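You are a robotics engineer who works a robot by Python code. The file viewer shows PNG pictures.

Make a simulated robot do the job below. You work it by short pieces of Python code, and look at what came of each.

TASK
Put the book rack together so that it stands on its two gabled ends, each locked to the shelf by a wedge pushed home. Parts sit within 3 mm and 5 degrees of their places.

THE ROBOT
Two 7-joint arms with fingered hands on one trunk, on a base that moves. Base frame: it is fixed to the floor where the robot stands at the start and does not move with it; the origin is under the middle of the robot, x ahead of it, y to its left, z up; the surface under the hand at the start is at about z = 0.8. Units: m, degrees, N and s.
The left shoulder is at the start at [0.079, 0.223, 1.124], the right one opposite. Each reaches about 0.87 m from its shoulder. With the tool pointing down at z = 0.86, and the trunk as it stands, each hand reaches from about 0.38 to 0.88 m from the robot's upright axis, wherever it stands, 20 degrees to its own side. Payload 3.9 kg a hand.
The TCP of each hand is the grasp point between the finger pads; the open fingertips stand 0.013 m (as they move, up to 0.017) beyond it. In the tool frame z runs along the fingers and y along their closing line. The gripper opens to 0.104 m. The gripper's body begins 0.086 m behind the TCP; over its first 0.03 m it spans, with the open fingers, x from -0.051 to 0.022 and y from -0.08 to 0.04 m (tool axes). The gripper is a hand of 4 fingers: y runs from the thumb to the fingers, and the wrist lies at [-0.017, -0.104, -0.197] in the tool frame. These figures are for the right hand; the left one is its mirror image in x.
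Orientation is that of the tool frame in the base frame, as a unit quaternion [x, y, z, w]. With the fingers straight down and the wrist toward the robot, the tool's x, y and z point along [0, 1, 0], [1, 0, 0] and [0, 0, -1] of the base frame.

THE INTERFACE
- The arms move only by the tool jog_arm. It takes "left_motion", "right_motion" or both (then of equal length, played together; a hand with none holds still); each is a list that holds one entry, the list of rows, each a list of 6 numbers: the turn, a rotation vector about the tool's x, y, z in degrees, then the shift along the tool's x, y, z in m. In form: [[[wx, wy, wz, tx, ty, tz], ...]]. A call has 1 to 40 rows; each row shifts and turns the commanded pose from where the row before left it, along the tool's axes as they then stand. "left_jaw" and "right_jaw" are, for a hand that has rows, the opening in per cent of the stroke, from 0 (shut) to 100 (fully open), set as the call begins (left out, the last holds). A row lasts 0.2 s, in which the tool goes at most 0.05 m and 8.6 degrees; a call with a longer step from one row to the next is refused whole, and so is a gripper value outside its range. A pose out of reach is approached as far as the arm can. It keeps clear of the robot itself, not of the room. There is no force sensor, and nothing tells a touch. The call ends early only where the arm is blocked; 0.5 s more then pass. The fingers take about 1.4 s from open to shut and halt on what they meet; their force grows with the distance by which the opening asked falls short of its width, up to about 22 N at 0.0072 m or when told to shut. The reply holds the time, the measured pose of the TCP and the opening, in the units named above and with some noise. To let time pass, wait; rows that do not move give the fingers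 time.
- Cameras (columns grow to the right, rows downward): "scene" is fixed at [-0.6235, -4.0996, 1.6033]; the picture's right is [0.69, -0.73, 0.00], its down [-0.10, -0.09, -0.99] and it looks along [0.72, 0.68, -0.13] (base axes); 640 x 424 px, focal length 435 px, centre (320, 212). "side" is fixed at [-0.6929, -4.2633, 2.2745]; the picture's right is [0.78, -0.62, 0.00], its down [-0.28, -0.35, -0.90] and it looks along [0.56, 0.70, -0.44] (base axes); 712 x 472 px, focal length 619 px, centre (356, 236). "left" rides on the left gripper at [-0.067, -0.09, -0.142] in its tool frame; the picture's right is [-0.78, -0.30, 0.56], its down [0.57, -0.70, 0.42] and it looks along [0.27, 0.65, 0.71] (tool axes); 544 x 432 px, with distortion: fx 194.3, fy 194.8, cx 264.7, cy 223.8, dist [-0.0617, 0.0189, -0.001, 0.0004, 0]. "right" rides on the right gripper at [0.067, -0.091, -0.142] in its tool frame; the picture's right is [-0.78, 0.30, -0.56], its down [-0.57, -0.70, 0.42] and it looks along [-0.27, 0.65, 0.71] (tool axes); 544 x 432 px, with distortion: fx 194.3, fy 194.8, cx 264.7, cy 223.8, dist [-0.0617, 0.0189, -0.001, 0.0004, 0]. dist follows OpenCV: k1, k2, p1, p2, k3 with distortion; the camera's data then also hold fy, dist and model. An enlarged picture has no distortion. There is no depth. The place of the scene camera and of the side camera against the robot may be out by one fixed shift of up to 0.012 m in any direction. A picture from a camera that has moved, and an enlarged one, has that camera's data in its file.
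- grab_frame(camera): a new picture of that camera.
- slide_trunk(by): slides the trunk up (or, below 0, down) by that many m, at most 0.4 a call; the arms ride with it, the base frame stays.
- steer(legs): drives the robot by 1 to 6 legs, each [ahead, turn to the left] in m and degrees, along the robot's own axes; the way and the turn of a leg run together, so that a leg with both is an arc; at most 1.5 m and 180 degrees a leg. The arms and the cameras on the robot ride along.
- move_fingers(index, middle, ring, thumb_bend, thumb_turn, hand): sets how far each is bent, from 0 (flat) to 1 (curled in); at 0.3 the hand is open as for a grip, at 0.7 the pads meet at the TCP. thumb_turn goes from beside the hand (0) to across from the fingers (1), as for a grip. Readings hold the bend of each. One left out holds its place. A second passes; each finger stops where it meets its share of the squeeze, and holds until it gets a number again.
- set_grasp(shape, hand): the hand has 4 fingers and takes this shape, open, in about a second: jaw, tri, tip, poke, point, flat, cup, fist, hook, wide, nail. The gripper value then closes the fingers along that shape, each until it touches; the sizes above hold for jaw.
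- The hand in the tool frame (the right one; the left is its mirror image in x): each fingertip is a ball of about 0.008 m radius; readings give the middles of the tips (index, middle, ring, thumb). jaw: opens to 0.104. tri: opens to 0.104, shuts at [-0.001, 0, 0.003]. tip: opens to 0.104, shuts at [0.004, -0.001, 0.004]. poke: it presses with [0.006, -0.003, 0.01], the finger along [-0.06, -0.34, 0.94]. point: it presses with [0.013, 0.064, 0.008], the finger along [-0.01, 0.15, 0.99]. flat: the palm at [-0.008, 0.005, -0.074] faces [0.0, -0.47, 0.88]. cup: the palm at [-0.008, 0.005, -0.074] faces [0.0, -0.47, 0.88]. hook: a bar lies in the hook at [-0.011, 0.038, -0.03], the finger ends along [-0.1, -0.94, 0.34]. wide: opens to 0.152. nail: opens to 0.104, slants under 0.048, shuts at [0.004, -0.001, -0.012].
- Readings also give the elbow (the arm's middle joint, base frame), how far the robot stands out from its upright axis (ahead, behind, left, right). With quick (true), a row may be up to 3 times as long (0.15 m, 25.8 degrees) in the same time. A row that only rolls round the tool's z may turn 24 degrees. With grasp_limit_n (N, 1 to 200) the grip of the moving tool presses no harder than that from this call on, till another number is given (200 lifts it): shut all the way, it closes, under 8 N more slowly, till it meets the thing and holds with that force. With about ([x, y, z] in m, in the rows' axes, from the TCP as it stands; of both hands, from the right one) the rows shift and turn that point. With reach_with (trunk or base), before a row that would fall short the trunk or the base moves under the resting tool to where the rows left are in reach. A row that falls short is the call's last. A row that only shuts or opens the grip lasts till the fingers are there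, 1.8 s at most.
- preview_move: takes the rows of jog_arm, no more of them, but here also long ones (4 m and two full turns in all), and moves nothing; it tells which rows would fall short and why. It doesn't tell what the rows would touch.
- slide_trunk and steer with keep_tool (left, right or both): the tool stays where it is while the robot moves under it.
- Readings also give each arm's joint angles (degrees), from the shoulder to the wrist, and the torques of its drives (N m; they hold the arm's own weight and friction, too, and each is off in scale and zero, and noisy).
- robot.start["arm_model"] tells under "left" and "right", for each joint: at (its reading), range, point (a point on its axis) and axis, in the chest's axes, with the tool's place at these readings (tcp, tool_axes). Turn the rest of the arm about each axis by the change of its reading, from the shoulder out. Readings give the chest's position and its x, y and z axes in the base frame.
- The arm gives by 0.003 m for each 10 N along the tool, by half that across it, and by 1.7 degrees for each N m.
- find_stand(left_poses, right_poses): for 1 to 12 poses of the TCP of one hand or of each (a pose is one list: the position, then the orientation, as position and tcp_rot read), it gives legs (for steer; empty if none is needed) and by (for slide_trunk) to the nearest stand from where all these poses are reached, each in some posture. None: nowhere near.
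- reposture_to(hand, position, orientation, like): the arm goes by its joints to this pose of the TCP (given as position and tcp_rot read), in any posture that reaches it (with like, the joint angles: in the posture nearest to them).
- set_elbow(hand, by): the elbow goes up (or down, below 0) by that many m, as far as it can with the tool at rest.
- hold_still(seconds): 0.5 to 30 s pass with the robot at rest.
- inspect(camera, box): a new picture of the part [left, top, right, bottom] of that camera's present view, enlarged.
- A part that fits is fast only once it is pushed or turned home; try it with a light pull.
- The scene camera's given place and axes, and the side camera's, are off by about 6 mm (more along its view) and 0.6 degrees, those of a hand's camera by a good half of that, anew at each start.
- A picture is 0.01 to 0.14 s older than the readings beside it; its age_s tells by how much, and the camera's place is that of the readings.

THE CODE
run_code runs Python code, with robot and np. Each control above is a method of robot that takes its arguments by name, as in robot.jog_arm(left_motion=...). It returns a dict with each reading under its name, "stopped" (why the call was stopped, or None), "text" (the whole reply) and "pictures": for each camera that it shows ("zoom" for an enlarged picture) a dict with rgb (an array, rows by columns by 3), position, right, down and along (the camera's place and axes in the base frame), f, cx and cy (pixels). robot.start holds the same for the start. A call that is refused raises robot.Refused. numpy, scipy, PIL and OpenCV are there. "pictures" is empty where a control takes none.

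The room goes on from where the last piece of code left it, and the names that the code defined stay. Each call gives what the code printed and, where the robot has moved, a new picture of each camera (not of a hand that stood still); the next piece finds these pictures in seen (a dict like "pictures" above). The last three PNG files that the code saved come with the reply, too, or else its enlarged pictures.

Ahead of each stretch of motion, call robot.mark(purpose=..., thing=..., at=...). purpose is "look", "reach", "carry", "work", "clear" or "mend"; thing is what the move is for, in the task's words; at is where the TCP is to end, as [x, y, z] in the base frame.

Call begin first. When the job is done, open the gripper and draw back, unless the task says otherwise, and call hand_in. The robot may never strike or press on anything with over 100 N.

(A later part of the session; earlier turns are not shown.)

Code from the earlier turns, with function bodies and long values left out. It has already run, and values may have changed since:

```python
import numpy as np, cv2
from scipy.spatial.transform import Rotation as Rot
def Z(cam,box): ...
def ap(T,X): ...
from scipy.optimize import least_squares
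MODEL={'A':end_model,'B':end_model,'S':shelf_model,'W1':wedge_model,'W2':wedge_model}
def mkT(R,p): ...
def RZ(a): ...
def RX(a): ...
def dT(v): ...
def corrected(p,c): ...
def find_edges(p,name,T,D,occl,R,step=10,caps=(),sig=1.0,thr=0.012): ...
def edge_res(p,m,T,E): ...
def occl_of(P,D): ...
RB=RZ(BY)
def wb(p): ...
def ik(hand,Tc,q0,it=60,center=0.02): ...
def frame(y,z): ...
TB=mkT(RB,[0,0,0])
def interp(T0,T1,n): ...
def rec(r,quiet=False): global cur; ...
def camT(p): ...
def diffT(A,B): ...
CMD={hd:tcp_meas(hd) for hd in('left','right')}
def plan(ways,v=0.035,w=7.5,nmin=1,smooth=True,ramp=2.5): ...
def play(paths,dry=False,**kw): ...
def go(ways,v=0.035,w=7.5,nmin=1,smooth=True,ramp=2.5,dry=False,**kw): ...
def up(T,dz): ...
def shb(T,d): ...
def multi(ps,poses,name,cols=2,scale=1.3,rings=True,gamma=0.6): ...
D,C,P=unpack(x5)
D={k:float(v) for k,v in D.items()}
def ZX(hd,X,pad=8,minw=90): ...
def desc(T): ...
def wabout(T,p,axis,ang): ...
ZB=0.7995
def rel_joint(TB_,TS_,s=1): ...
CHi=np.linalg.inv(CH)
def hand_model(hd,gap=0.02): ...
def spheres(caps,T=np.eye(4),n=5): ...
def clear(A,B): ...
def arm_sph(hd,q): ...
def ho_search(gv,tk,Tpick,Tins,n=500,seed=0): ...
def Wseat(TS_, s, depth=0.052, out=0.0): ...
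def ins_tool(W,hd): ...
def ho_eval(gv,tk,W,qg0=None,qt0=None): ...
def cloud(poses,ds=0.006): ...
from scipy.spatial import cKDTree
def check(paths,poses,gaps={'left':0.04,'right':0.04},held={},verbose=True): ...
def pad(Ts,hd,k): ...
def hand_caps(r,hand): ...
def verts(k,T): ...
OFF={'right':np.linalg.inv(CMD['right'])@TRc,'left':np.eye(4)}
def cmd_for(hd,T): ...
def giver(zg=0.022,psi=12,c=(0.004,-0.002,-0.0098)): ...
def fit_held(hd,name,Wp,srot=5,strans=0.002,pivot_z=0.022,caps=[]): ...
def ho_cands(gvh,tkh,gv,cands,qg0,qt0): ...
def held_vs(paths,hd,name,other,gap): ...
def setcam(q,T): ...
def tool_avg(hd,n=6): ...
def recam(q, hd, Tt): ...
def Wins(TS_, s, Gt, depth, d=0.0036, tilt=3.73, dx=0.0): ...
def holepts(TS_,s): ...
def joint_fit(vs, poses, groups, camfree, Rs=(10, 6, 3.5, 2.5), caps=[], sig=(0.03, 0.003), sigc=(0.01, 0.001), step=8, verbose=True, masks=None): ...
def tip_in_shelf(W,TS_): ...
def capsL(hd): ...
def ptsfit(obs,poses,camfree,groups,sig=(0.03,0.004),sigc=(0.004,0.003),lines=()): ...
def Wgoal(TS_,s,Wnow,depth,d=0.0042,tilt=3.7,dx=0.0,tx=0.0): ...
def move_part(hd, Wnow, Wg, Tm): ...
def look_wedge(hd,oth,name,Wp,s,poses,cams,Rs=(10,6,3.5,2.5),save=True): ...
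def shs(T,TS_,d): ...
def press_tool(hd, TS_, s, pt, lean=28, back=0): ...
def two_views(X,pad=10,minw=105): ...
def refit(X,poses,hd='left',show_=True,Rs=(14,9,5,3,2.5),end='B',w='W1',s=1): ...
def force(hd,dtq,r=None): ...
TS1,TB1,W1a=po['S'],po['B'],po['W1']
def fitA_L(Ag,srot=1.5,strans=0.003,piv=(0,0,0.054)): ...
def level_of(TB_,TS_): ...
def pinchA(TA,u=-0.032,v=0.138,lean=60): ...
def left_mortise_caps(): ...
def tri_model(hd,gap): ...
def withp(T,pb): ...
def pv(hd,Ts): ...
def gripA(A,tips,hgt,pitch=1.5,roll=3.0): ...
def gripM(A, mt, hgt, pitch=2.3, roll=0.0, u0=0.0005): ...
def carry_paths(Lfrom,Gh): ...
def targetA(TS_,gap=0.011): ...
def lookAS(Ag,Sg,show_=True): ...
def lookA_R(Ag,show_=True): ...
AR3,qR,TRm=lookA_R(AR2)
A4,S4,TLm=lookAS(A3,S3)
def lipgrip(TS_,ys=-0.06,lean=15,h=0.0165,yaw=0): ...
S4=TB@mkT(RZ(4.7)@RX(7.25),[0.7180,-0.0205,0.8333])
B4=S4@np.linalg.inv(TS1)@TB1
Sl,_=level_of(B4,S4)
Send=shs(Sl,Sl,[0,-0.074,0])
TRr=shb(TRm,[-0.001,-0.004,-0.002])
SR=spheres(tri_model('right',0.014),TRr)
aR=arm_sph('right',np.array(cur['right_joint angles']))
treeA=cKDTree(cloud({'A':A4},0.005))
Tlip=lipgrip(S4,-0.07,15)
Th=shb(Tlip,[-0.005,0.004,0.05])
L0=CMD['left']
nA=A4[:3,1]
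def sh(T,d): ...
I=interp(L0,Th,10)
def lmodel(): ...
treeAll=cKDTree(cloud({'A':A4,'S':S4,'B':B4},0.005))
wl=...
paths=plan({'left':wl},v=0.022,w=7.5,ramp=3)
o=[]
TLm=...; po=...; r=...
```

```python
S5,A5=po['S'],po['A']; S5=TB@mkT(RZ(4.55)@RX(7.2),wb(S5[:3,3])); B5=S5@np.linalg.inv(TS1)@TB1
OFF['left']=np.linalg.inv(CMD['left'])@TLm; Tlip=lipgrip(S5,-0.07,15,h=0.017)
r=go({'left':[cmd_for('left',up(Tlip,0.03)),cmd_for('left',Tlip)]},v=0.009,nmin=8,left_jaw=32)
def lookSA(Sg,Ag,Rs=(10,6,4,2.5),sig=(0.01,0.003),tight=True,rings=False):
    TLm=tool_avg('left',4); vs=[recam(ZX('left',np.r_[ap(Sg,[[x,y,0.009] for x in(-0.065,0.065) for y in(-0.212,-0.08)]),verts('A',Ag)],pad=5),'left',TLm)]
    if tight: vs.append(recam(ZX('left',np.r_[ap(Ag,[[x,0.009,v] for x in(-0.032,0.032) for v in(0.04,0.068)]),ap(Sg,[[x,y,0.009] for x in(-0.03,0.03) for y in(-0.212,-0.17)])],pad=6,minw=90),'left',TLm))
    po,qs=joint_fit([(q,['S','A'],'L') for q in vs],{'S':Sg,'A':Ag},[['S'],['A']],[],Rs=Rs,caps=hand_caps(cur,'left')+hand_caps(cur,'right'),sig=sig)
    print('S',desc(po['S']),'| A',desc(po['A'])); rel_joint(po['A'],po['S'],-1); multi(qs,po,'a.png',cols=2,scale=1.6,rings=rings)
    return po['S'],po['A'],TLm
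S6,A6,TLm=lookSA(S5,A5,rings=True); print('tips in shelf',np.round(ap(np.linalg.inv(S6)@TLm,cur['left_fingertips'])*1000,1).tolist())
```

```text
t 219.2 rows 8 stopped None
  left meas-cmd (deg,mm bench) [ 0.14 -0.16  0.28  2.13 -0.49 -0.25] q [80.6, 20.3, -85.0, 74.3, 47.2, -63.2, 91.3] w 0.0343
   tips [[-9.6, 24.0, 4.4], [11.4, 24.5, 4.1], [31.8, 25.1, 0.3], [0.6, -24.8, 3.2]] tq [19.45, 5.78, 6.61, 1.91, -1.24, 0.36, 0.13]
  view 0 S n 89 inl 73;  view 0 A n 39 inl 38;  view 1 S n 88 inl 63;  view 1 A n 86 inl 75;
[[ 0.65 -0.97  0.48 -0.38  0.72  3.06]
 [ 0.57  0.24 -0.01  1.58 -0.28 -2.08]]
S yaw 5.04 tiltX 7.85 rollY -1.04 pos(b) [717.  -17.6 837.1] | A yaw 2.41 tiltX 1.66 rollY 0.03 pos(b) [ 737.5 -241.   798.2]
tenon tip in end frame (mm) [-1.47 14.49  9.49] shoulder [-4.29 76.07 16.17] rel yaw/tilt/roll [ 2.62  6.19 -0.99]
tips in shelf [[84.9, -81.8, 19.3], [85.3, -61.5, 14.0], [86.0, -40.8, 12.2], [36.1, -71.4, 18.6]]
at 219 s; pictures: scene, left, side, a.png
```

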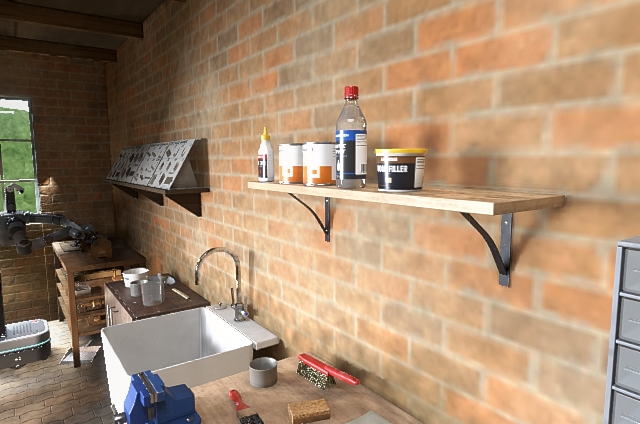

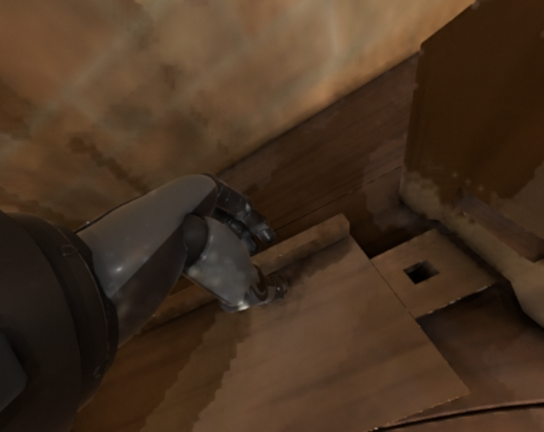

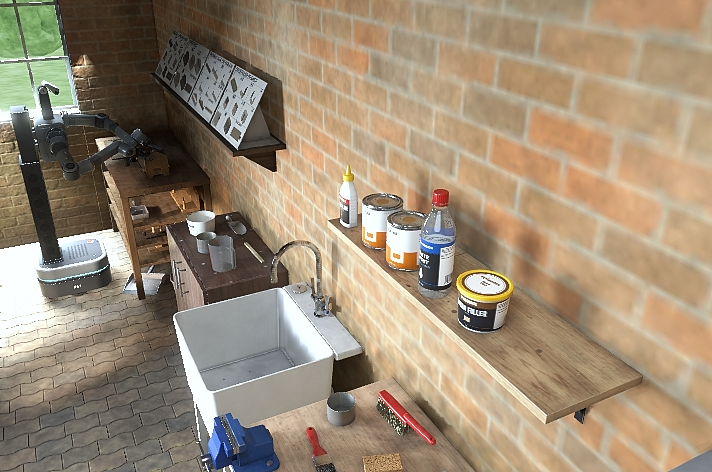

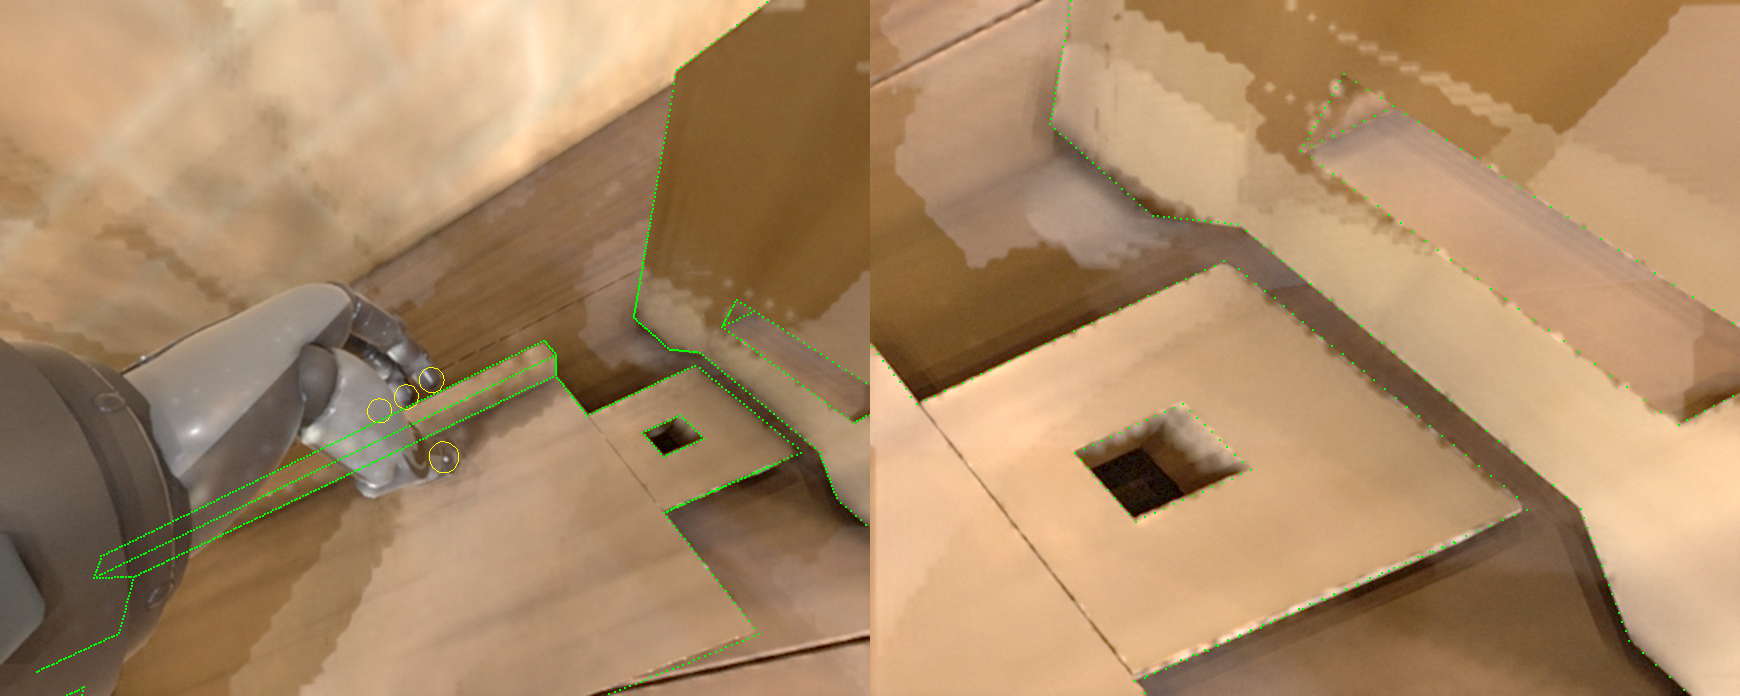

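```python
r=robot.jog_arm(left_motion=[[[0,0,0,0,0,0]]],left_jaw=0); rec(r,True); print(r['clock'],r['left_gripper_width'],r['left_fingertips'])
tq0=np.array(cur['left_joint torques'])
piv=ap(B5,[[0,-0.0088,0]])[0]; axS=RB@RZ(4.6)@[1,0,0]
if 0.004<r['left_gripper_width']<0.014:
    ways=[wabout(CMD['left'],piv,axS,-a) for a in(2.4,4.8,7.2)]; ways[-1]=up(ways[-1],0.0015)
    robot.mark(purpose='carry',thing='shelf',at=[round(float(x),3) for x in ways[-1][:3,3]])
    r=go({'left':ways},v=0.005,w=1.3); print(force('left',np.array(cur['left_joint torques'])-tq0))
    Sl,_=level_of(B5,S5)
    S7,A7,TLm=lookSA(Sl,A6,Rs=(16,10,6,4,2.5))
    q4=corrected(Z('side',[120,125,180,175]),C['side']); multi([q4],{'S':S7,'A':A7,'B':S7@np.linalg.inv(TS1)@TB1},'b.png',cols=1,scale=2,rings=False)
```

```text
221.3 0.0084 [[-0.0076, 0.0097, 0.0025], [0.0114, 0.0105, 0.0034], [0.0296, 0.0114, 0.0], [-0.0003, -0.0124, 0.0022]]
t 223.4 rows 9 stopped None
  left meas-cmd (deg,mm bench) [ 0.11 -0.05 -0.03  0.81 -0.45  0.44] q [78.7, 27.2, -80.8, 82.2, 46.3, -60.5, 93.3] w 0.0062
   tips [[-8.1, 9.2, 4.2], [11.4, 10.5, 3.4], [30.3, 9.7, 0.3], [-0.3, -12.4, 2.2]] tq [21.82, 5.97, 8.75, 1.82, -1.6, 0.39, 0.12]
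[1.2 0.6 4.6]
  view 0 S n 102 inl 90;  view 0 A n 38 inl 34;  view 1 S n 105 inl 99;  view 1 A n 49 inl 44;
[[-0.23  0.53 -0.23 -2.58  0.12  1.92]
 [ 0.01  0.01 -0.07 -2.69 -0.93  1.05]]
S yaw 4.32 tiltX -0.23 rollY 0.53 pos(b) [714.4 -12.4 855.1] | A yaw 2.34 tiltX 1.67 rollY 0.04 pos(b) [ 734.8 -242.   799.2]
tenon tip in end frame (mm) [-3.77 20.03 56.2 ] shoulder [-5.92 81.96 54.15] rel yaw/tilt/roll [ 1.98 -1.9   0.54]
at 223 s; pictures: scene, left, side, a.png, b.png
```

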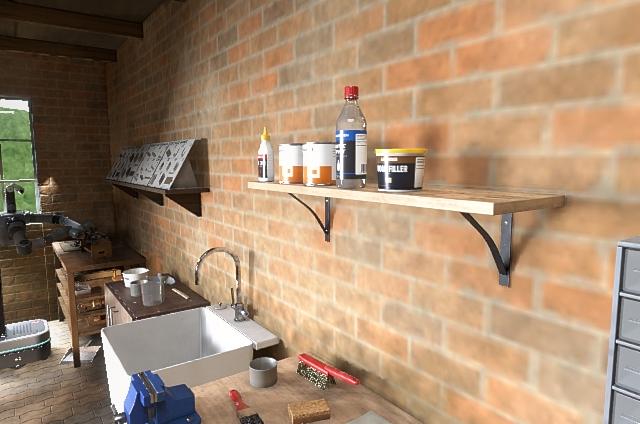

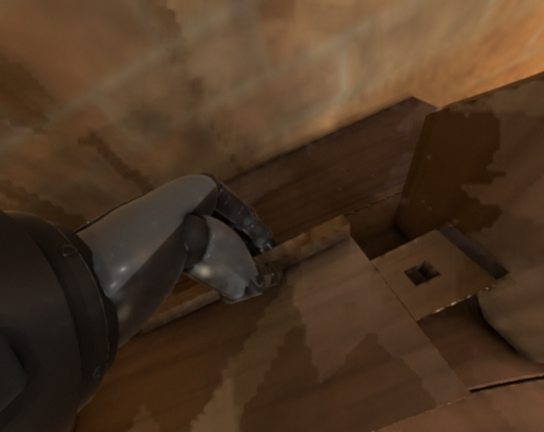

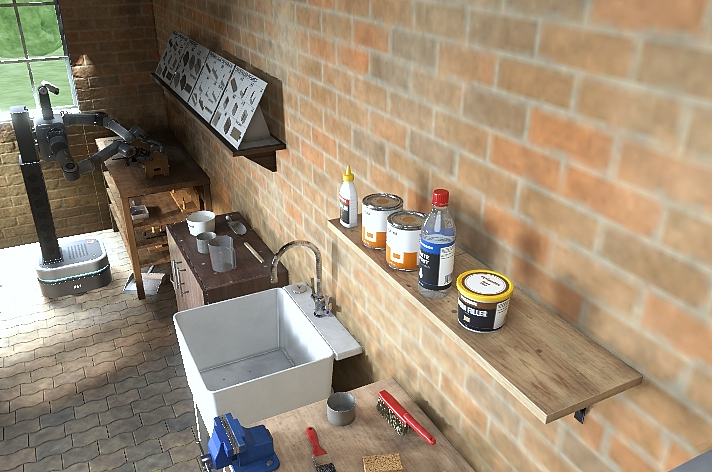

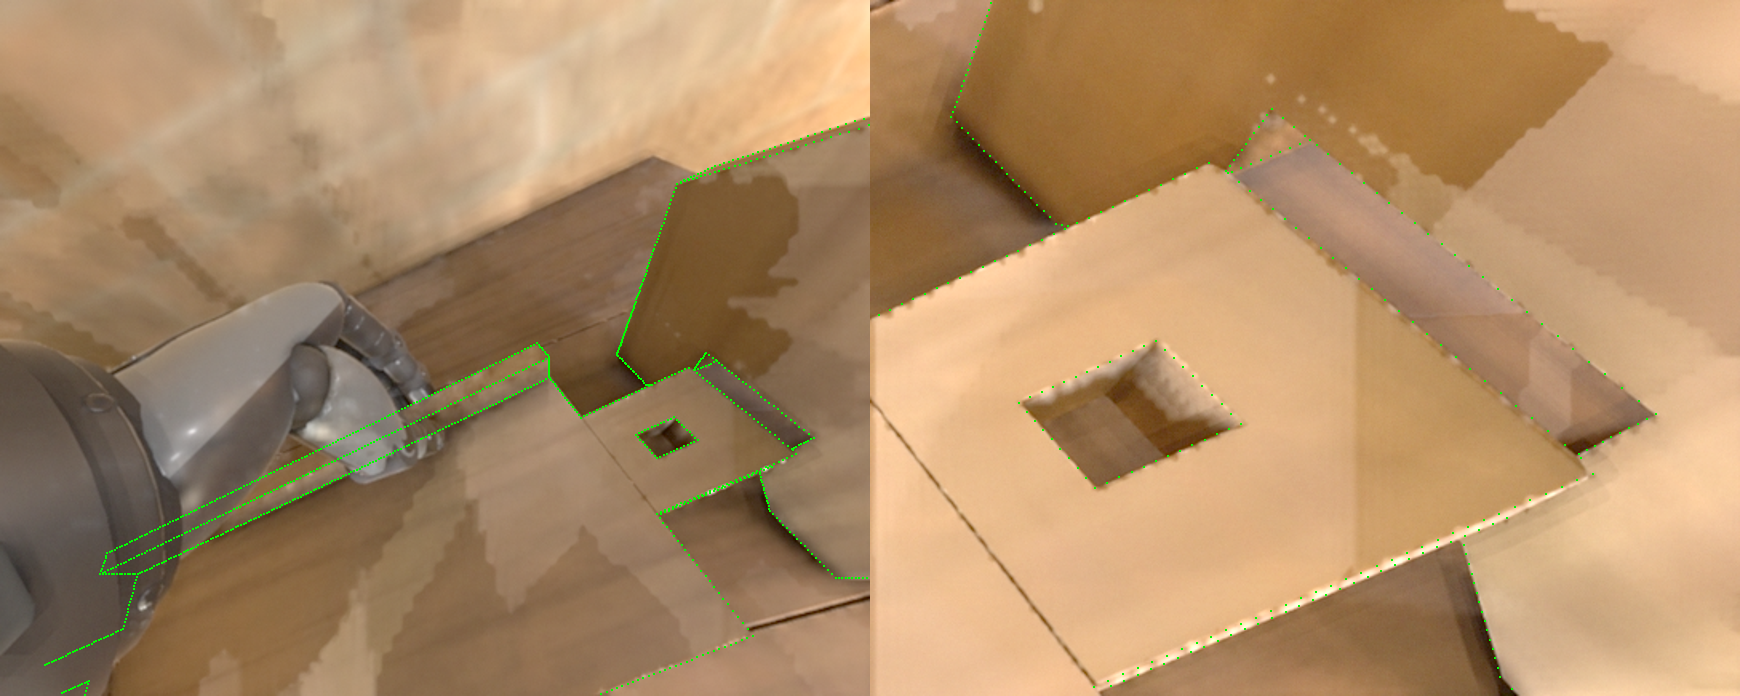

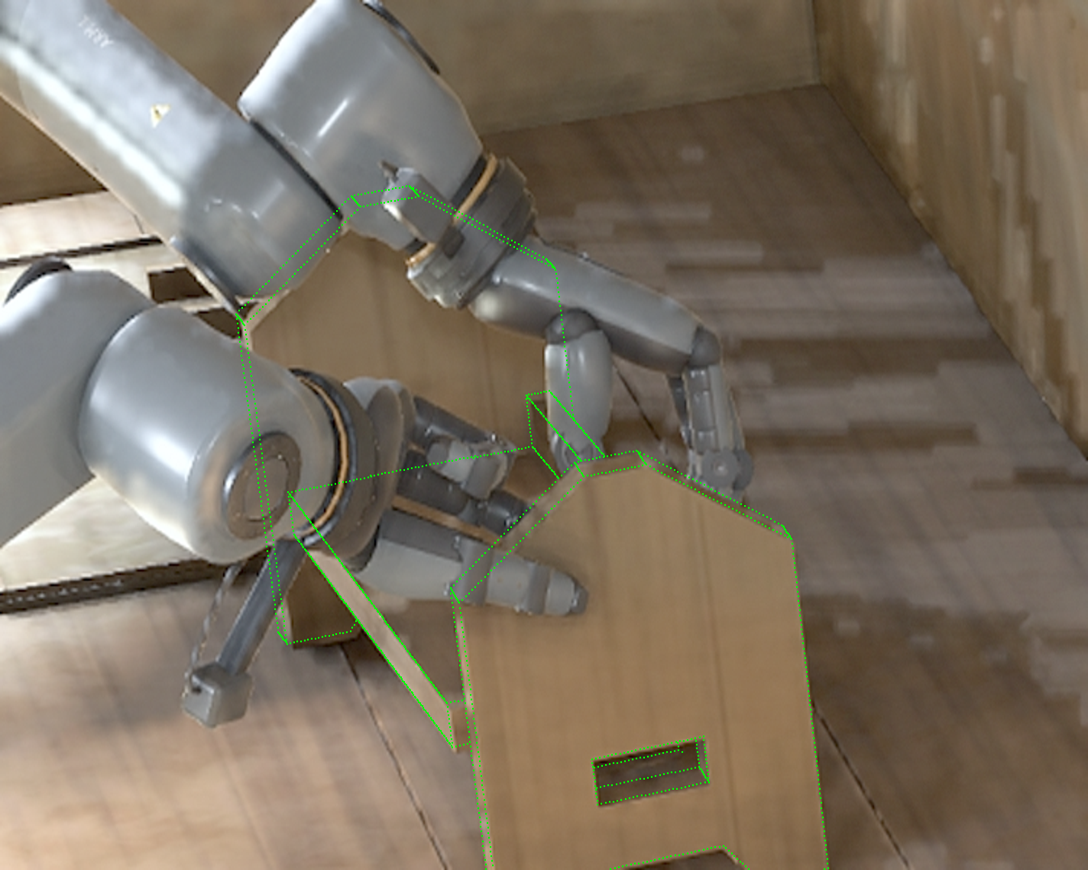

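```python
SB=mkT(np.eye(3),[0,0.1503+0.009,-0.0541])   # end B in the shelf frame
CC={'left':np.zeros(6),'right':np.zeros(6)}
def fit2(Sg,Ag,Rs=(10,6,4,2.5),onbench=True,extra=None):
    Tm={h_:tool_avg(h_,4) for h_ in('left','right')}
    XL=[np.r_[ap(Sg,[[x,y,0.009] for x in(-0.065,0.065) for y in(-0.212,-0.08)]),verts('A',Ag)],np.r_[ap(Ag,[[x,0.009,v] for x in(-0.032,0.032) for v in(0.04,0.068)]),ap(Sg,[[x,y,0.009] for x in(-0.03,0.03) for y in(-0.212,-0.16)])]]
    XR=[np.r_[verts('A',Ag),verts('S',Sg)],np.r_[ap(Ag,[[x,y,v] for x in(-0.075,0.032) for y in(-0.009,0.009) for v in(0.0,0.08)]),ap(Sg,[[-0.065,-0.13,0.009],[-0.065,-0.15,-0.009]])]]
    vs=[(recam(ZX(h_,X,pad=6,minw=90),h_,Tm[h_]),h_) for h_,XX in(('left',XL),('right',XR)) for X in XX]
    cp=hand_caps(cur,'left')+hand_caps(cur,'right'); E={k:MODEL[k](D) for k in'SAB'}
    def st(x):
        S=Sg@dT(x[:6]); A=Ag@dT(x[6:12]); return {'S':S,'A':A,'B':S@SB},[setcam(q,camT(q)@dT(x[12:18] if h_=='left' else x[18:24])) for q,h_ in vs]
    x=np.r_[np.zeros(12),CC['left'],CC['right']]; sg=np.r_[[0.02]*3,[0.004]*3,[0.02]*3,[0.004]*3,[0.004]*3,[0.0015]*3,[0.008]*3,[0.003]*3]
    for R in Rs:
        po,qs=st(x); oc=occl_of(po,D); MS=[(j,m) for j,q in enumerate(qs) for m in(find_edges(q,o,po[o],D,oc,R,caps=cp,step=8) for o in'SAB') if m is not None and len(m['idx'])]; sc=max(0.6,R/5)
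        def f(x):
            po,qs=st(x); r=[]
            for j,m in MS:
                e=edge_res(qs[j],m,po[m['name']],E[m['name']])/sc; r.append(np.sign(e)*np.sqrt(np.log1p(e*e)))
            def ft(T): return np.array([ap(T,[[u,-0.0088,0],[u,0.0088,0]])[:,2].min()-ZB for u in(-0.07,0.07)])
            return np.concatenate(r+[x/sg,ft(po['B'])/0.0004,ft(po['A'])/(0.0004 if onbench else 0.003)])
        x=least_squares(f,x,x_scale=0.003,max_nfev=15).x
    po,qs=st(x); CC['left']=x[12:18]; CC['right']=x[18:24]
    print(' '.join('%d%s %d/%d'%(j,m['name'],(abs(edge_res(qs[j],m,po[m['name']],E[m['name']])/m['w'])<1).sum(),len(m['idx'])) for j,m in MS))
    print('S',desc(po['S']),'| A',desc(po['A'])); rel_joint(po['A'],po['S'],-1); print('cams',np.round(x[12:].reshape(2,6)*np.r_[[57.3]*3,[1000]*3],1).tolist())
    multi(qs,po,'a.png',cols=2,scale=1.5,rings=False); return po['S'],po['A']
CC['right']=np.array([-0.003,-0.005,0.002,-0.0007,0.0007,-0.002])
S8,A8=fit2(S7,A7,Rs=(14,10,6,4,2.5))
```

```text
0S 83/97 0A 33/37 0B 1/2 1S 84/101 1A 35/45 2S 94/105 2A 130/132 2B 40/51 3S 58/62 3A 181/186
S yaw 4.23 tiltX -0.27 rollY 0.01 pos(b) [715.  -12.4 854.4] | A yaw 2.57 tiltX 1.45 rollY 0.00 pos(b) [ 734.6 -241.5  799.7]
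tenon tip in end frame (mm) [-3.06 19.24 55.18] shoulder [-4.86 81.19 53.33] rel yaw/tilt/roll [ 1.67 -1.72  0.05]
cams [[-0.0, 0.0, -0.0, -0.2, 0.0, 0.4], [-0.0, 0.0, -0.0, -0.3, -0.3, -1.9]]
at 223 s; pictures: a.png
```

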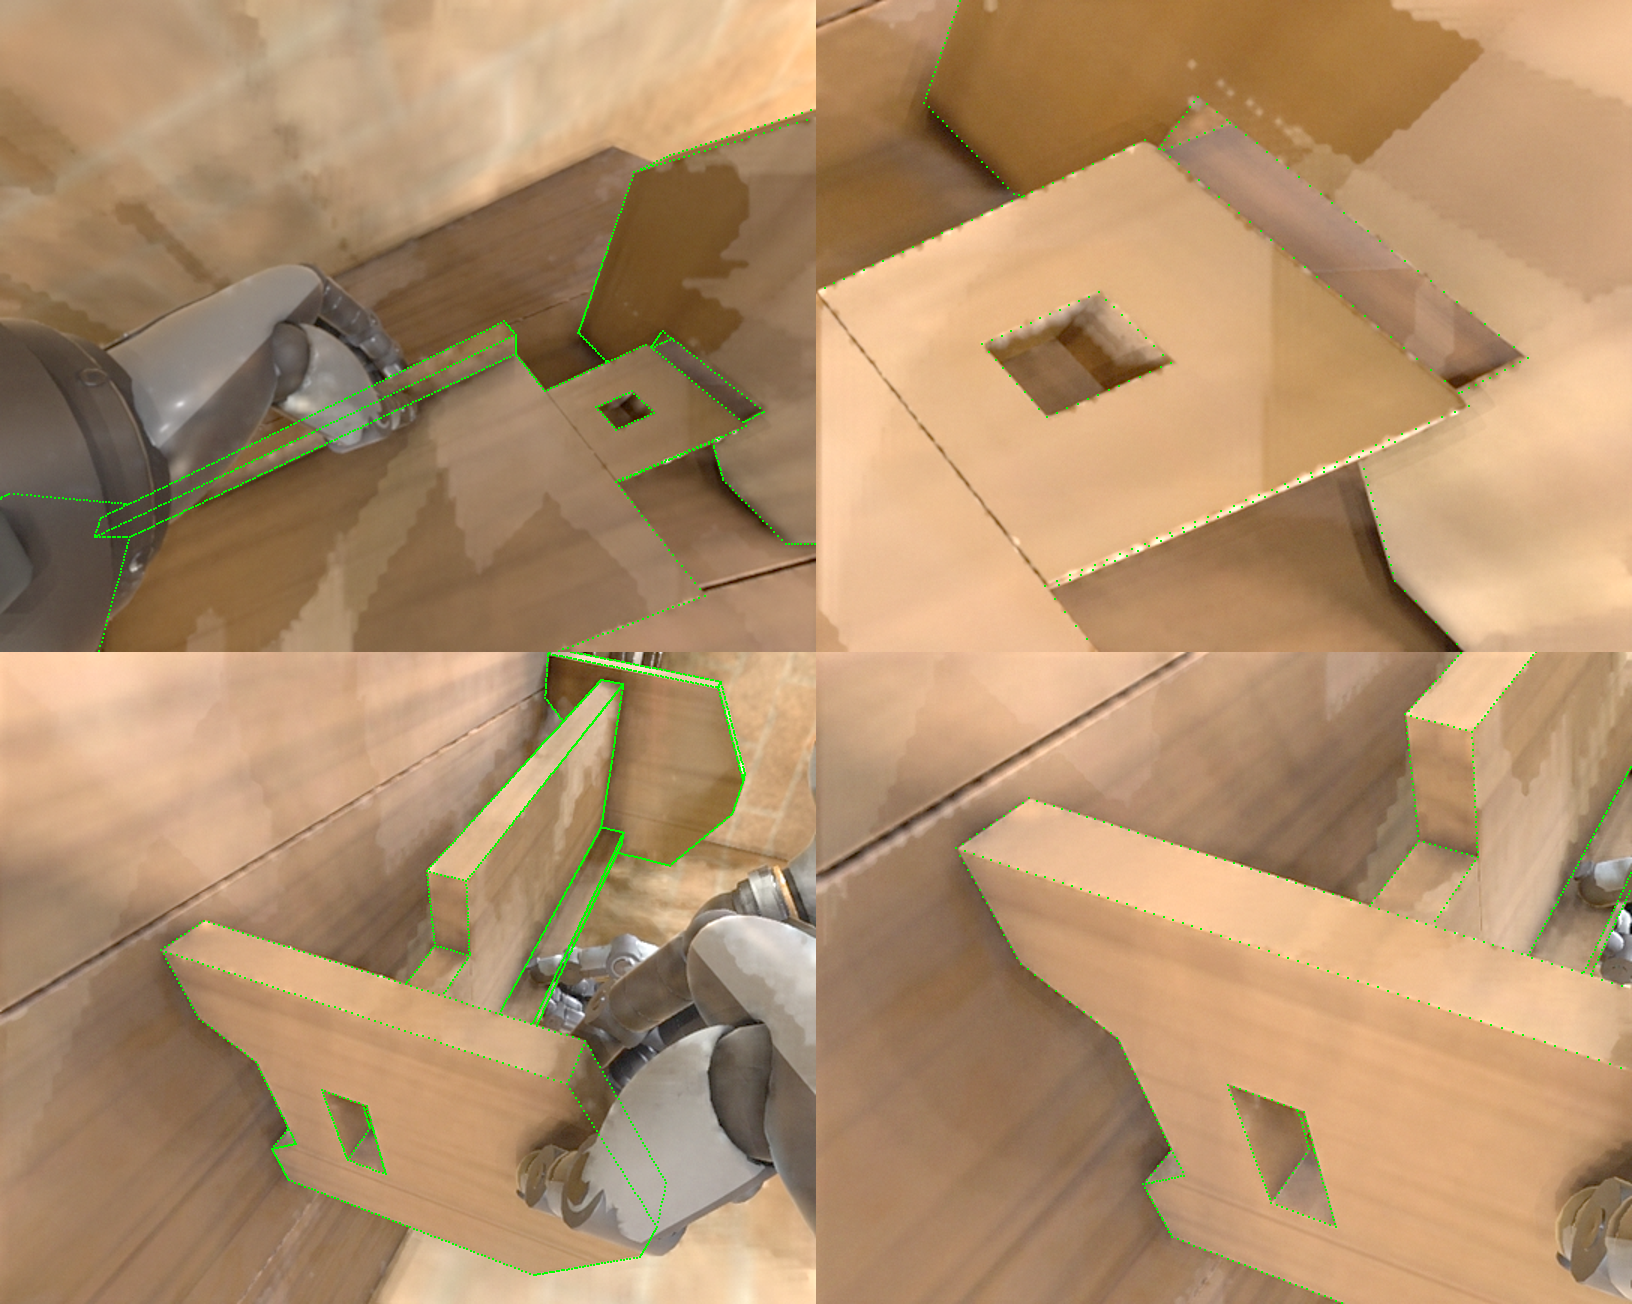

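```python
def Agoal(S_,gap): return S_@mkT(np.eye(3),[0,-(0.2124+gap+0.0088),-0.05405])
Ag=Agoal(S8,0.003); Tn=up(Ag@np.linalg.inv(A8)@CMD['right'],0.0012); print(np.round(diffT(CMD['right'],Tn),2))
robot.mark(purpose='carry',thing='second gabled end',at=[round(float(x),3) for x in Tn[:3,3]])
mid=interp(CMD['right'],Tn,3)[0]; mid[2,3]=Tn[2,3]
r=go({'right':[mid,Tn]},v=0.003,w=1)
S9,A9=fit2(S8,Ag,Rs=(14,10,6,4,2.5),onbench=False); print('feet',np.round((ap(A9,[[-0.07,0,0],[0.07,0,0]])[:,2]-ZB)*1000,1))
```

```text
[-1.71 -0.09  1.67 -3.15  8.32  2.82]
t 225.1 rows 6 stopped None
  right meas-cmd (deg,mm bench) [-0.06  0.15 -0.    1.26 -3.17 -1.05] q [2.1, 64.4, -1.1, 123.3, 88.7, -41.7, -93.7] w 0.0135
   tips [[7.8, 14.1, 3.1], [-11.2, 13.2, 4.2], [-29.8, -3.8, -64.8], [0.0, -15.8, 3.0]] tq [10.05, 9.86, 9.64, 4.08, -0.43, 1.24, 0.01]
0S 78/99 0A 31/37 0B 1/2 1S 90/102 1A 37/44 2S 95/111 2A 137/139 2B 48/54 3S 44/52 3A 192/194
S yaw 4.33 tiltX -0.22 rollY 0.10 pos(b) [716.  -12.  854.2] | A yaw 4.71 tiltX -1.13 rollY 1.17 pos(b) [ 730.5 -238.7  801.1]
tenon tip in end frame (mm) [ 1.58 14.05 54.23] shoulder [ 1.97 76.04 55.23] rel yaw/tilt/roll [-0.36  0.92 -1.07]
cams [[0.1, -0.1, -0.0, -0.3, 0.1, 0.9], [-0.0, 0.1, -0.0, -0.7, -1.6, -1.7]]
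feet [3.1 0.2]
at 225 s; pictures: scene, right, side, a.png
```

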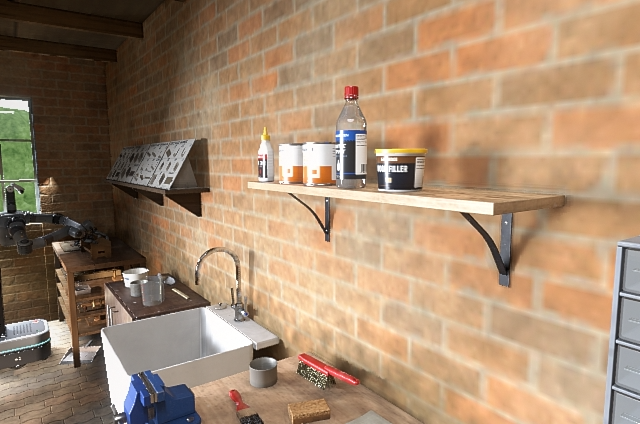

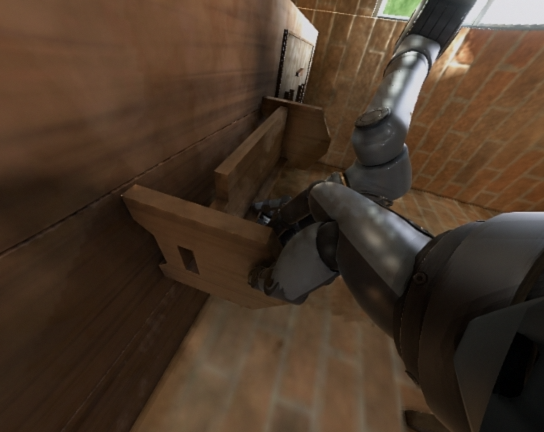

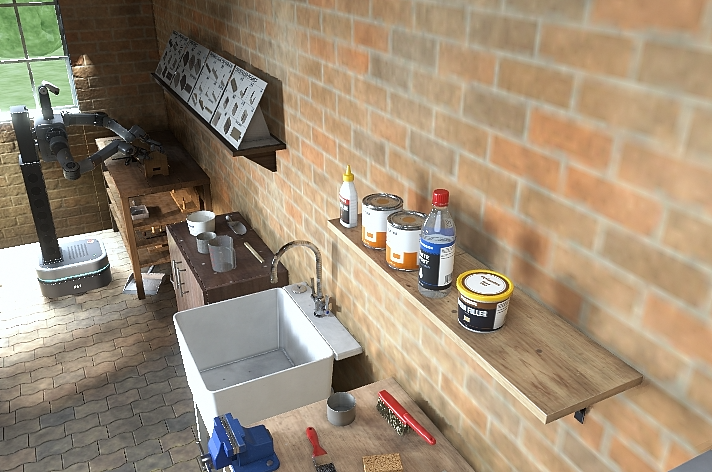

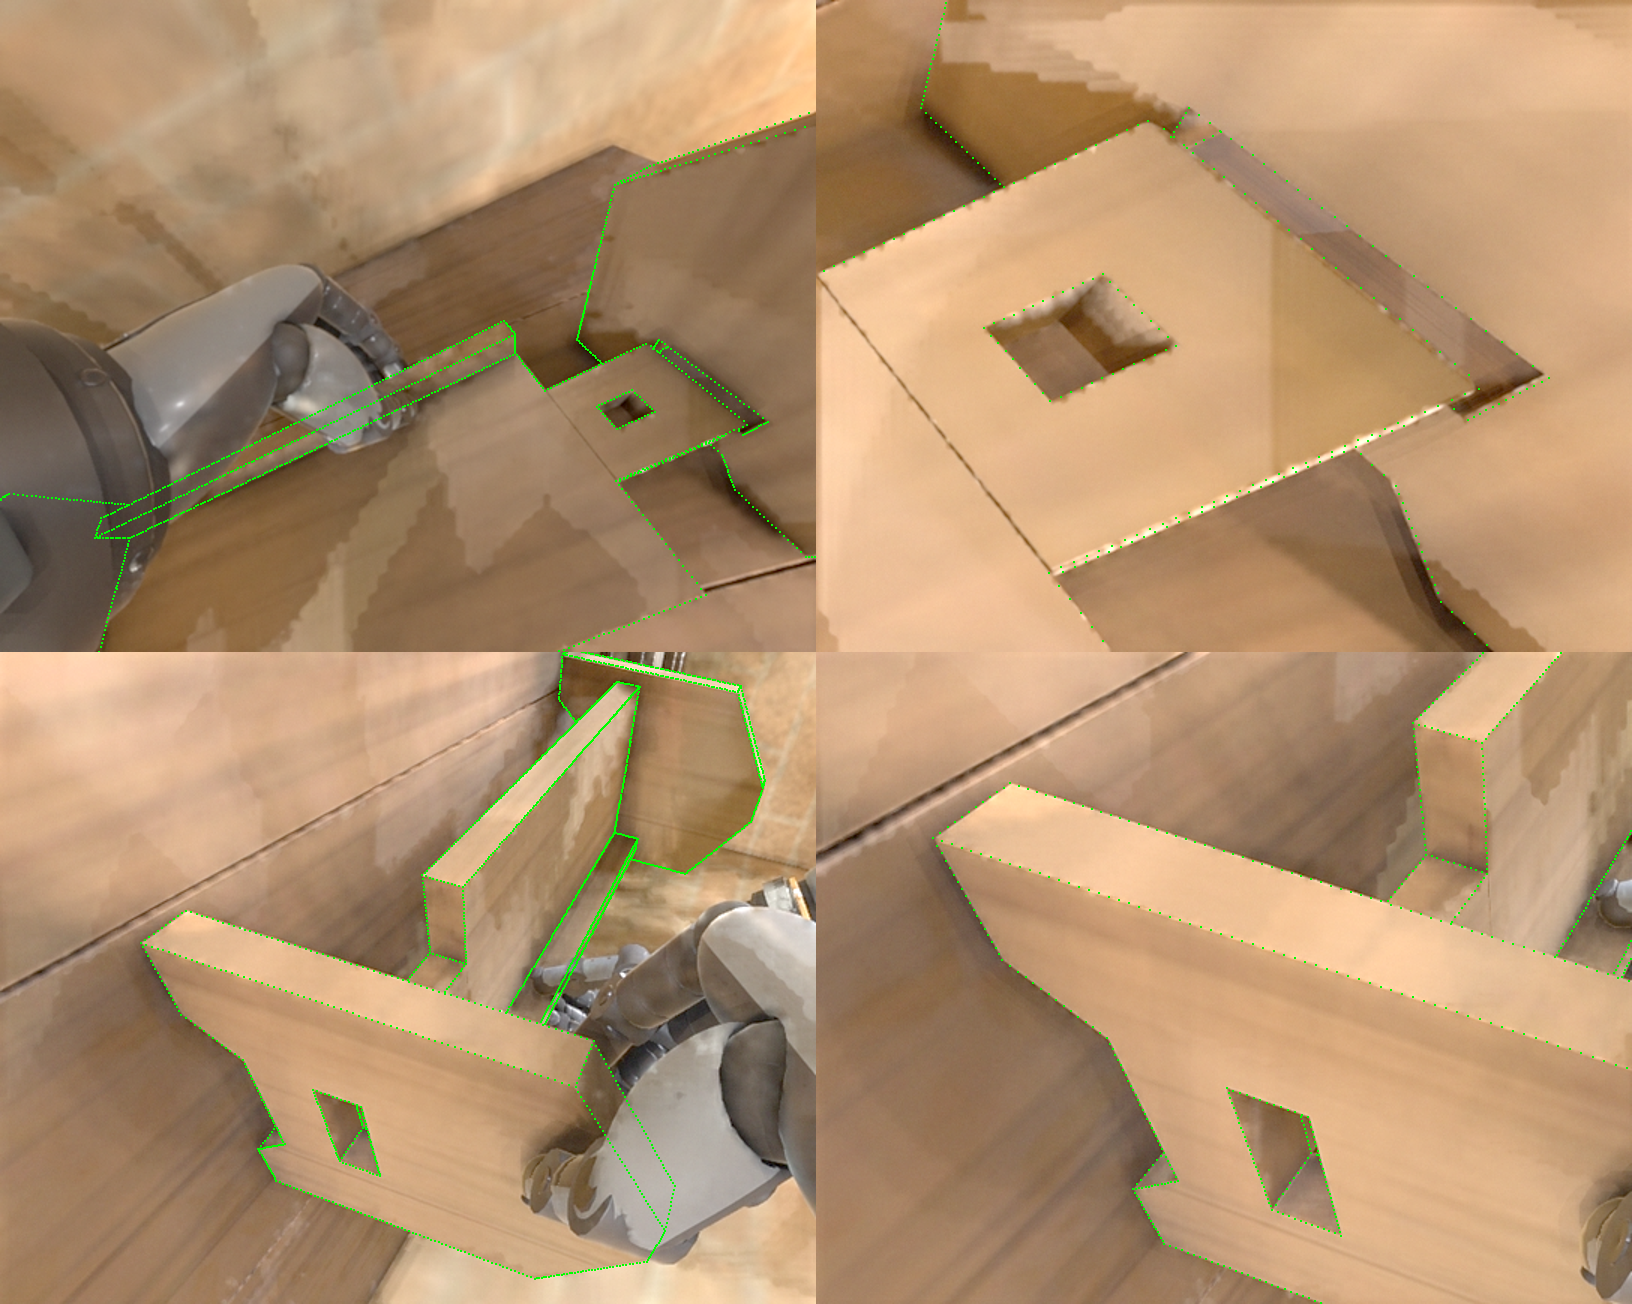

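```python
tip=wb(ap(S9,[[0,-0.2124,0]])[0]); yaw9=Rot.from_matrix(RB.T@S9[:3,:3]).as_euler('ZXY',degrees=True)[0]; print(tip,yaw9)
p=tip+RZ(yaw9)@[0,-0.0088-0.002,0]; Ag=TB@mkT(RZ(yaw9),[p[0],p[1],ZB])
Tn=Ag@np.linalg.inv(A9)@CMD['right']; print(np.round(diffT(CMD['right'],Tn),2))
T1=Tn.copy(); T1[2,3]+=0.0015; T2=up(Tn,-0.004)
dzL=(ZB+0.0541-tip[2])*230/372; print(dzL)
tqR=np.array(cur['right_joint torques'])
robot.mark(purpose='carry',thing='second gabled end',at=[round(float(x),3) for x in Tn[:3,3]])
r=go({'right':[T1,T2],'left':[up(CMD['left'],dzL)]},v=0.002,w=1)
print('force R',force('right',np.array(cur['right_joint torques'])-tqR))
S10,A10=fit2(S9,Ag,Rs=(12,8,5,3.5,2.5),onbench=False); print('feet',np.round((ap(A10,[[-0.07,0,0],[0.07,0,0]])[:,2]-ZB)*1000,1))
```

```text
[ 0.732  -0.2238  0.855 ] 4.3268088712873425
[ 1.22 -1.08 -0.37 -0.27  1.45 -2.23]
-0.0008909178057883327
t 226.6 rows 7 stopped None
  right meas-cmd (deg,mm bench) [-0.02 -0.11  0.22  1.83 -2.3   2.33] q [0.9, 63.1, -0.8, 123.4, 89.1, -40.3, -95.4] w 0.0128
   tips [[7.8, 14.1, 3.1], [-11.2, 13.2, 4.2], [-29.8, -3.8, -64.8], [0.0, -15.8, 3.0]] tq [6.53, 9.03, 6.09, 3.05, -0.28, 0.14, 0.14]
  left meas-cmd (deg,mm bench) [ 0.18 -0.1  -0.14  0.83 -0.3   1.45] q [78.7, 27.1, -80.8, 82.2, 46.3, -60.5, 93.2] w 0.0069
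   tips [[-7.1, 9.2, 3.6], [11.4, 10.5, 3.4], [30.3, 9.7, 0.3], [-0.3, -12.4, 2.2]] tq [21.47, 5.82, 8.82, 2.02, -1.58, 0.53, 0.15]
force R [ 1.7  1.3 -7.6]
0S 83/96 0A 16/37 0B 0/1 1S 82/106 1A 36/41 2S 94/110 2A 140/141 2B 45/57 3S 49/53 3A 191/194
S yaw 4.49 tiltX -0.26 rollY -0.36 pos(b) [713.9 -12.4 854.5] | A yaw 4.88 tiltX 0.15 rollY -0.13 pos(b) [ 730.9 -235.   799.4]
tenon tip in end frame (mm) [ 0.7  11.46 56.01] shoulder [ 1.11 73.46 55.55] rel yaw/tilt/roll [-0.38 -0.42 -0.23]
cams [[-0.3, 0.4, -0.1, -0.4, 0.2, 2.7], [0.2, 0.3, -0.1, -1.4, -2.1, -5.0]]
feet [-0.3  0.1]
at 227 s; pictures: scene, side, a.png
```

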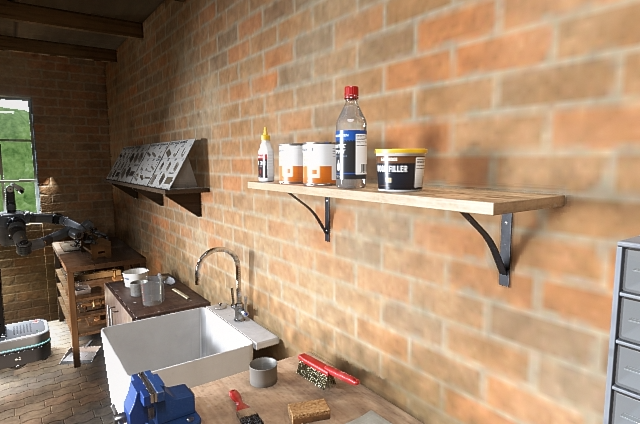

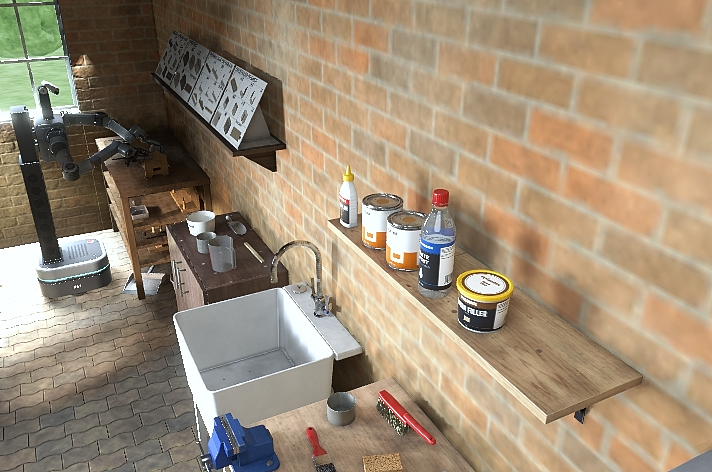

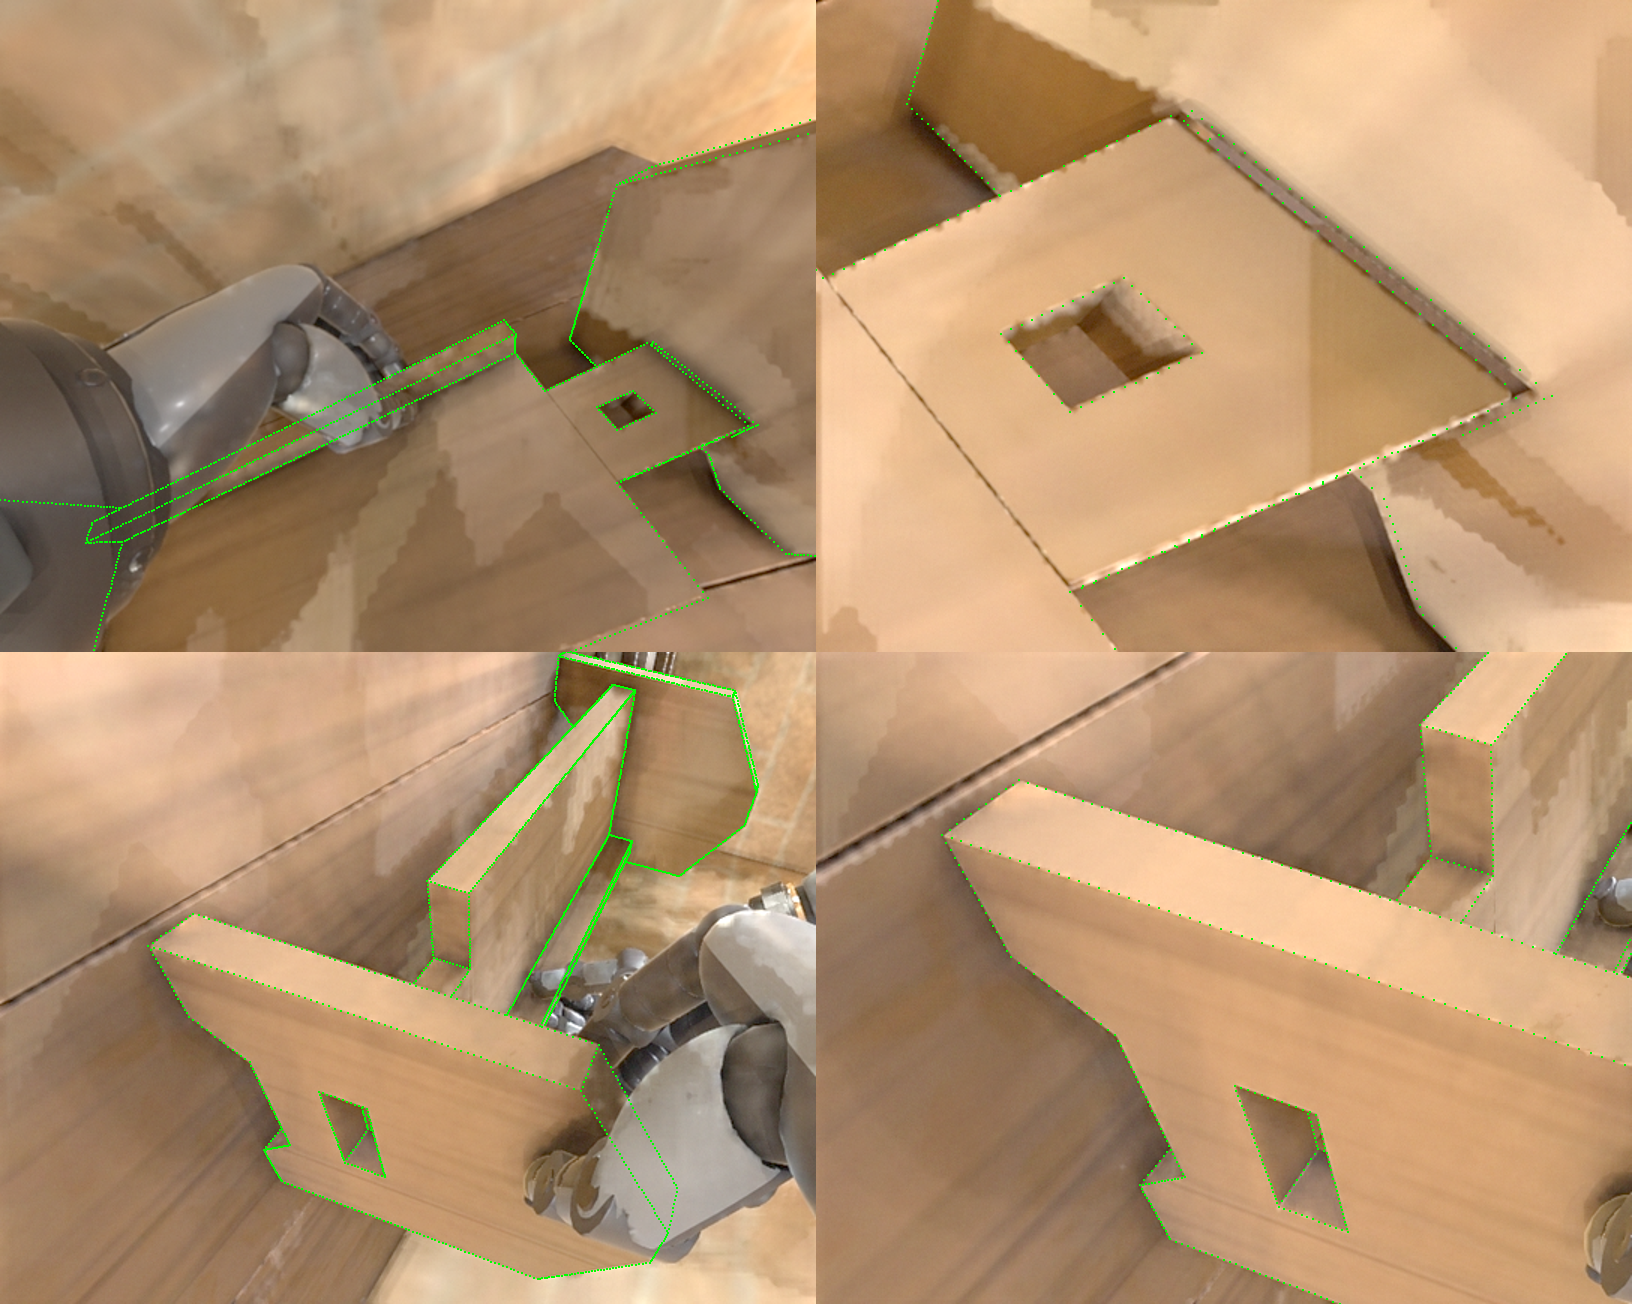

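```python
CC={'left':np.zeros(6),'right':np.array([0,0,0,-0.0005,-0.001,-0.002])}
S10,A10=fit2(S9,shb(A10,[0.0015,0.0005,0]),Rs=(10,7,5,3.5,2.5),onbench=True)
# independent height check from the right camera: shelf's front shoulder corner against the end
```

```text
0S 79/99 0A 23/35 0B 1/2 1S 102/108 1A 36/43 2S 93/109 2A 140/140 2B 46/56 3S 39/50 3A 191/193
S yaw 4.23 tiltX -0.33 rollY 0.10 pos(b) [716.  -12.  854.6] | A yaw 4.61 tiltX 0.08 rollY 0.05 pos(b) [ 732.5 -234.   799.5]
tenon tip in end frame (mm) [-0.02 10.77 56.22] shoulder [ 0.39 72.77 55.77] rel yaw/tilt/roll [-0.38 -0.41  0.05]
cams [[0.1, -0.2, 0.0, -0.2, -0.2, 1.0], [0.1, 0.0, -0.0, -0.0, -1.9, -2.8]]
at 227 s; pictures: a.png
```

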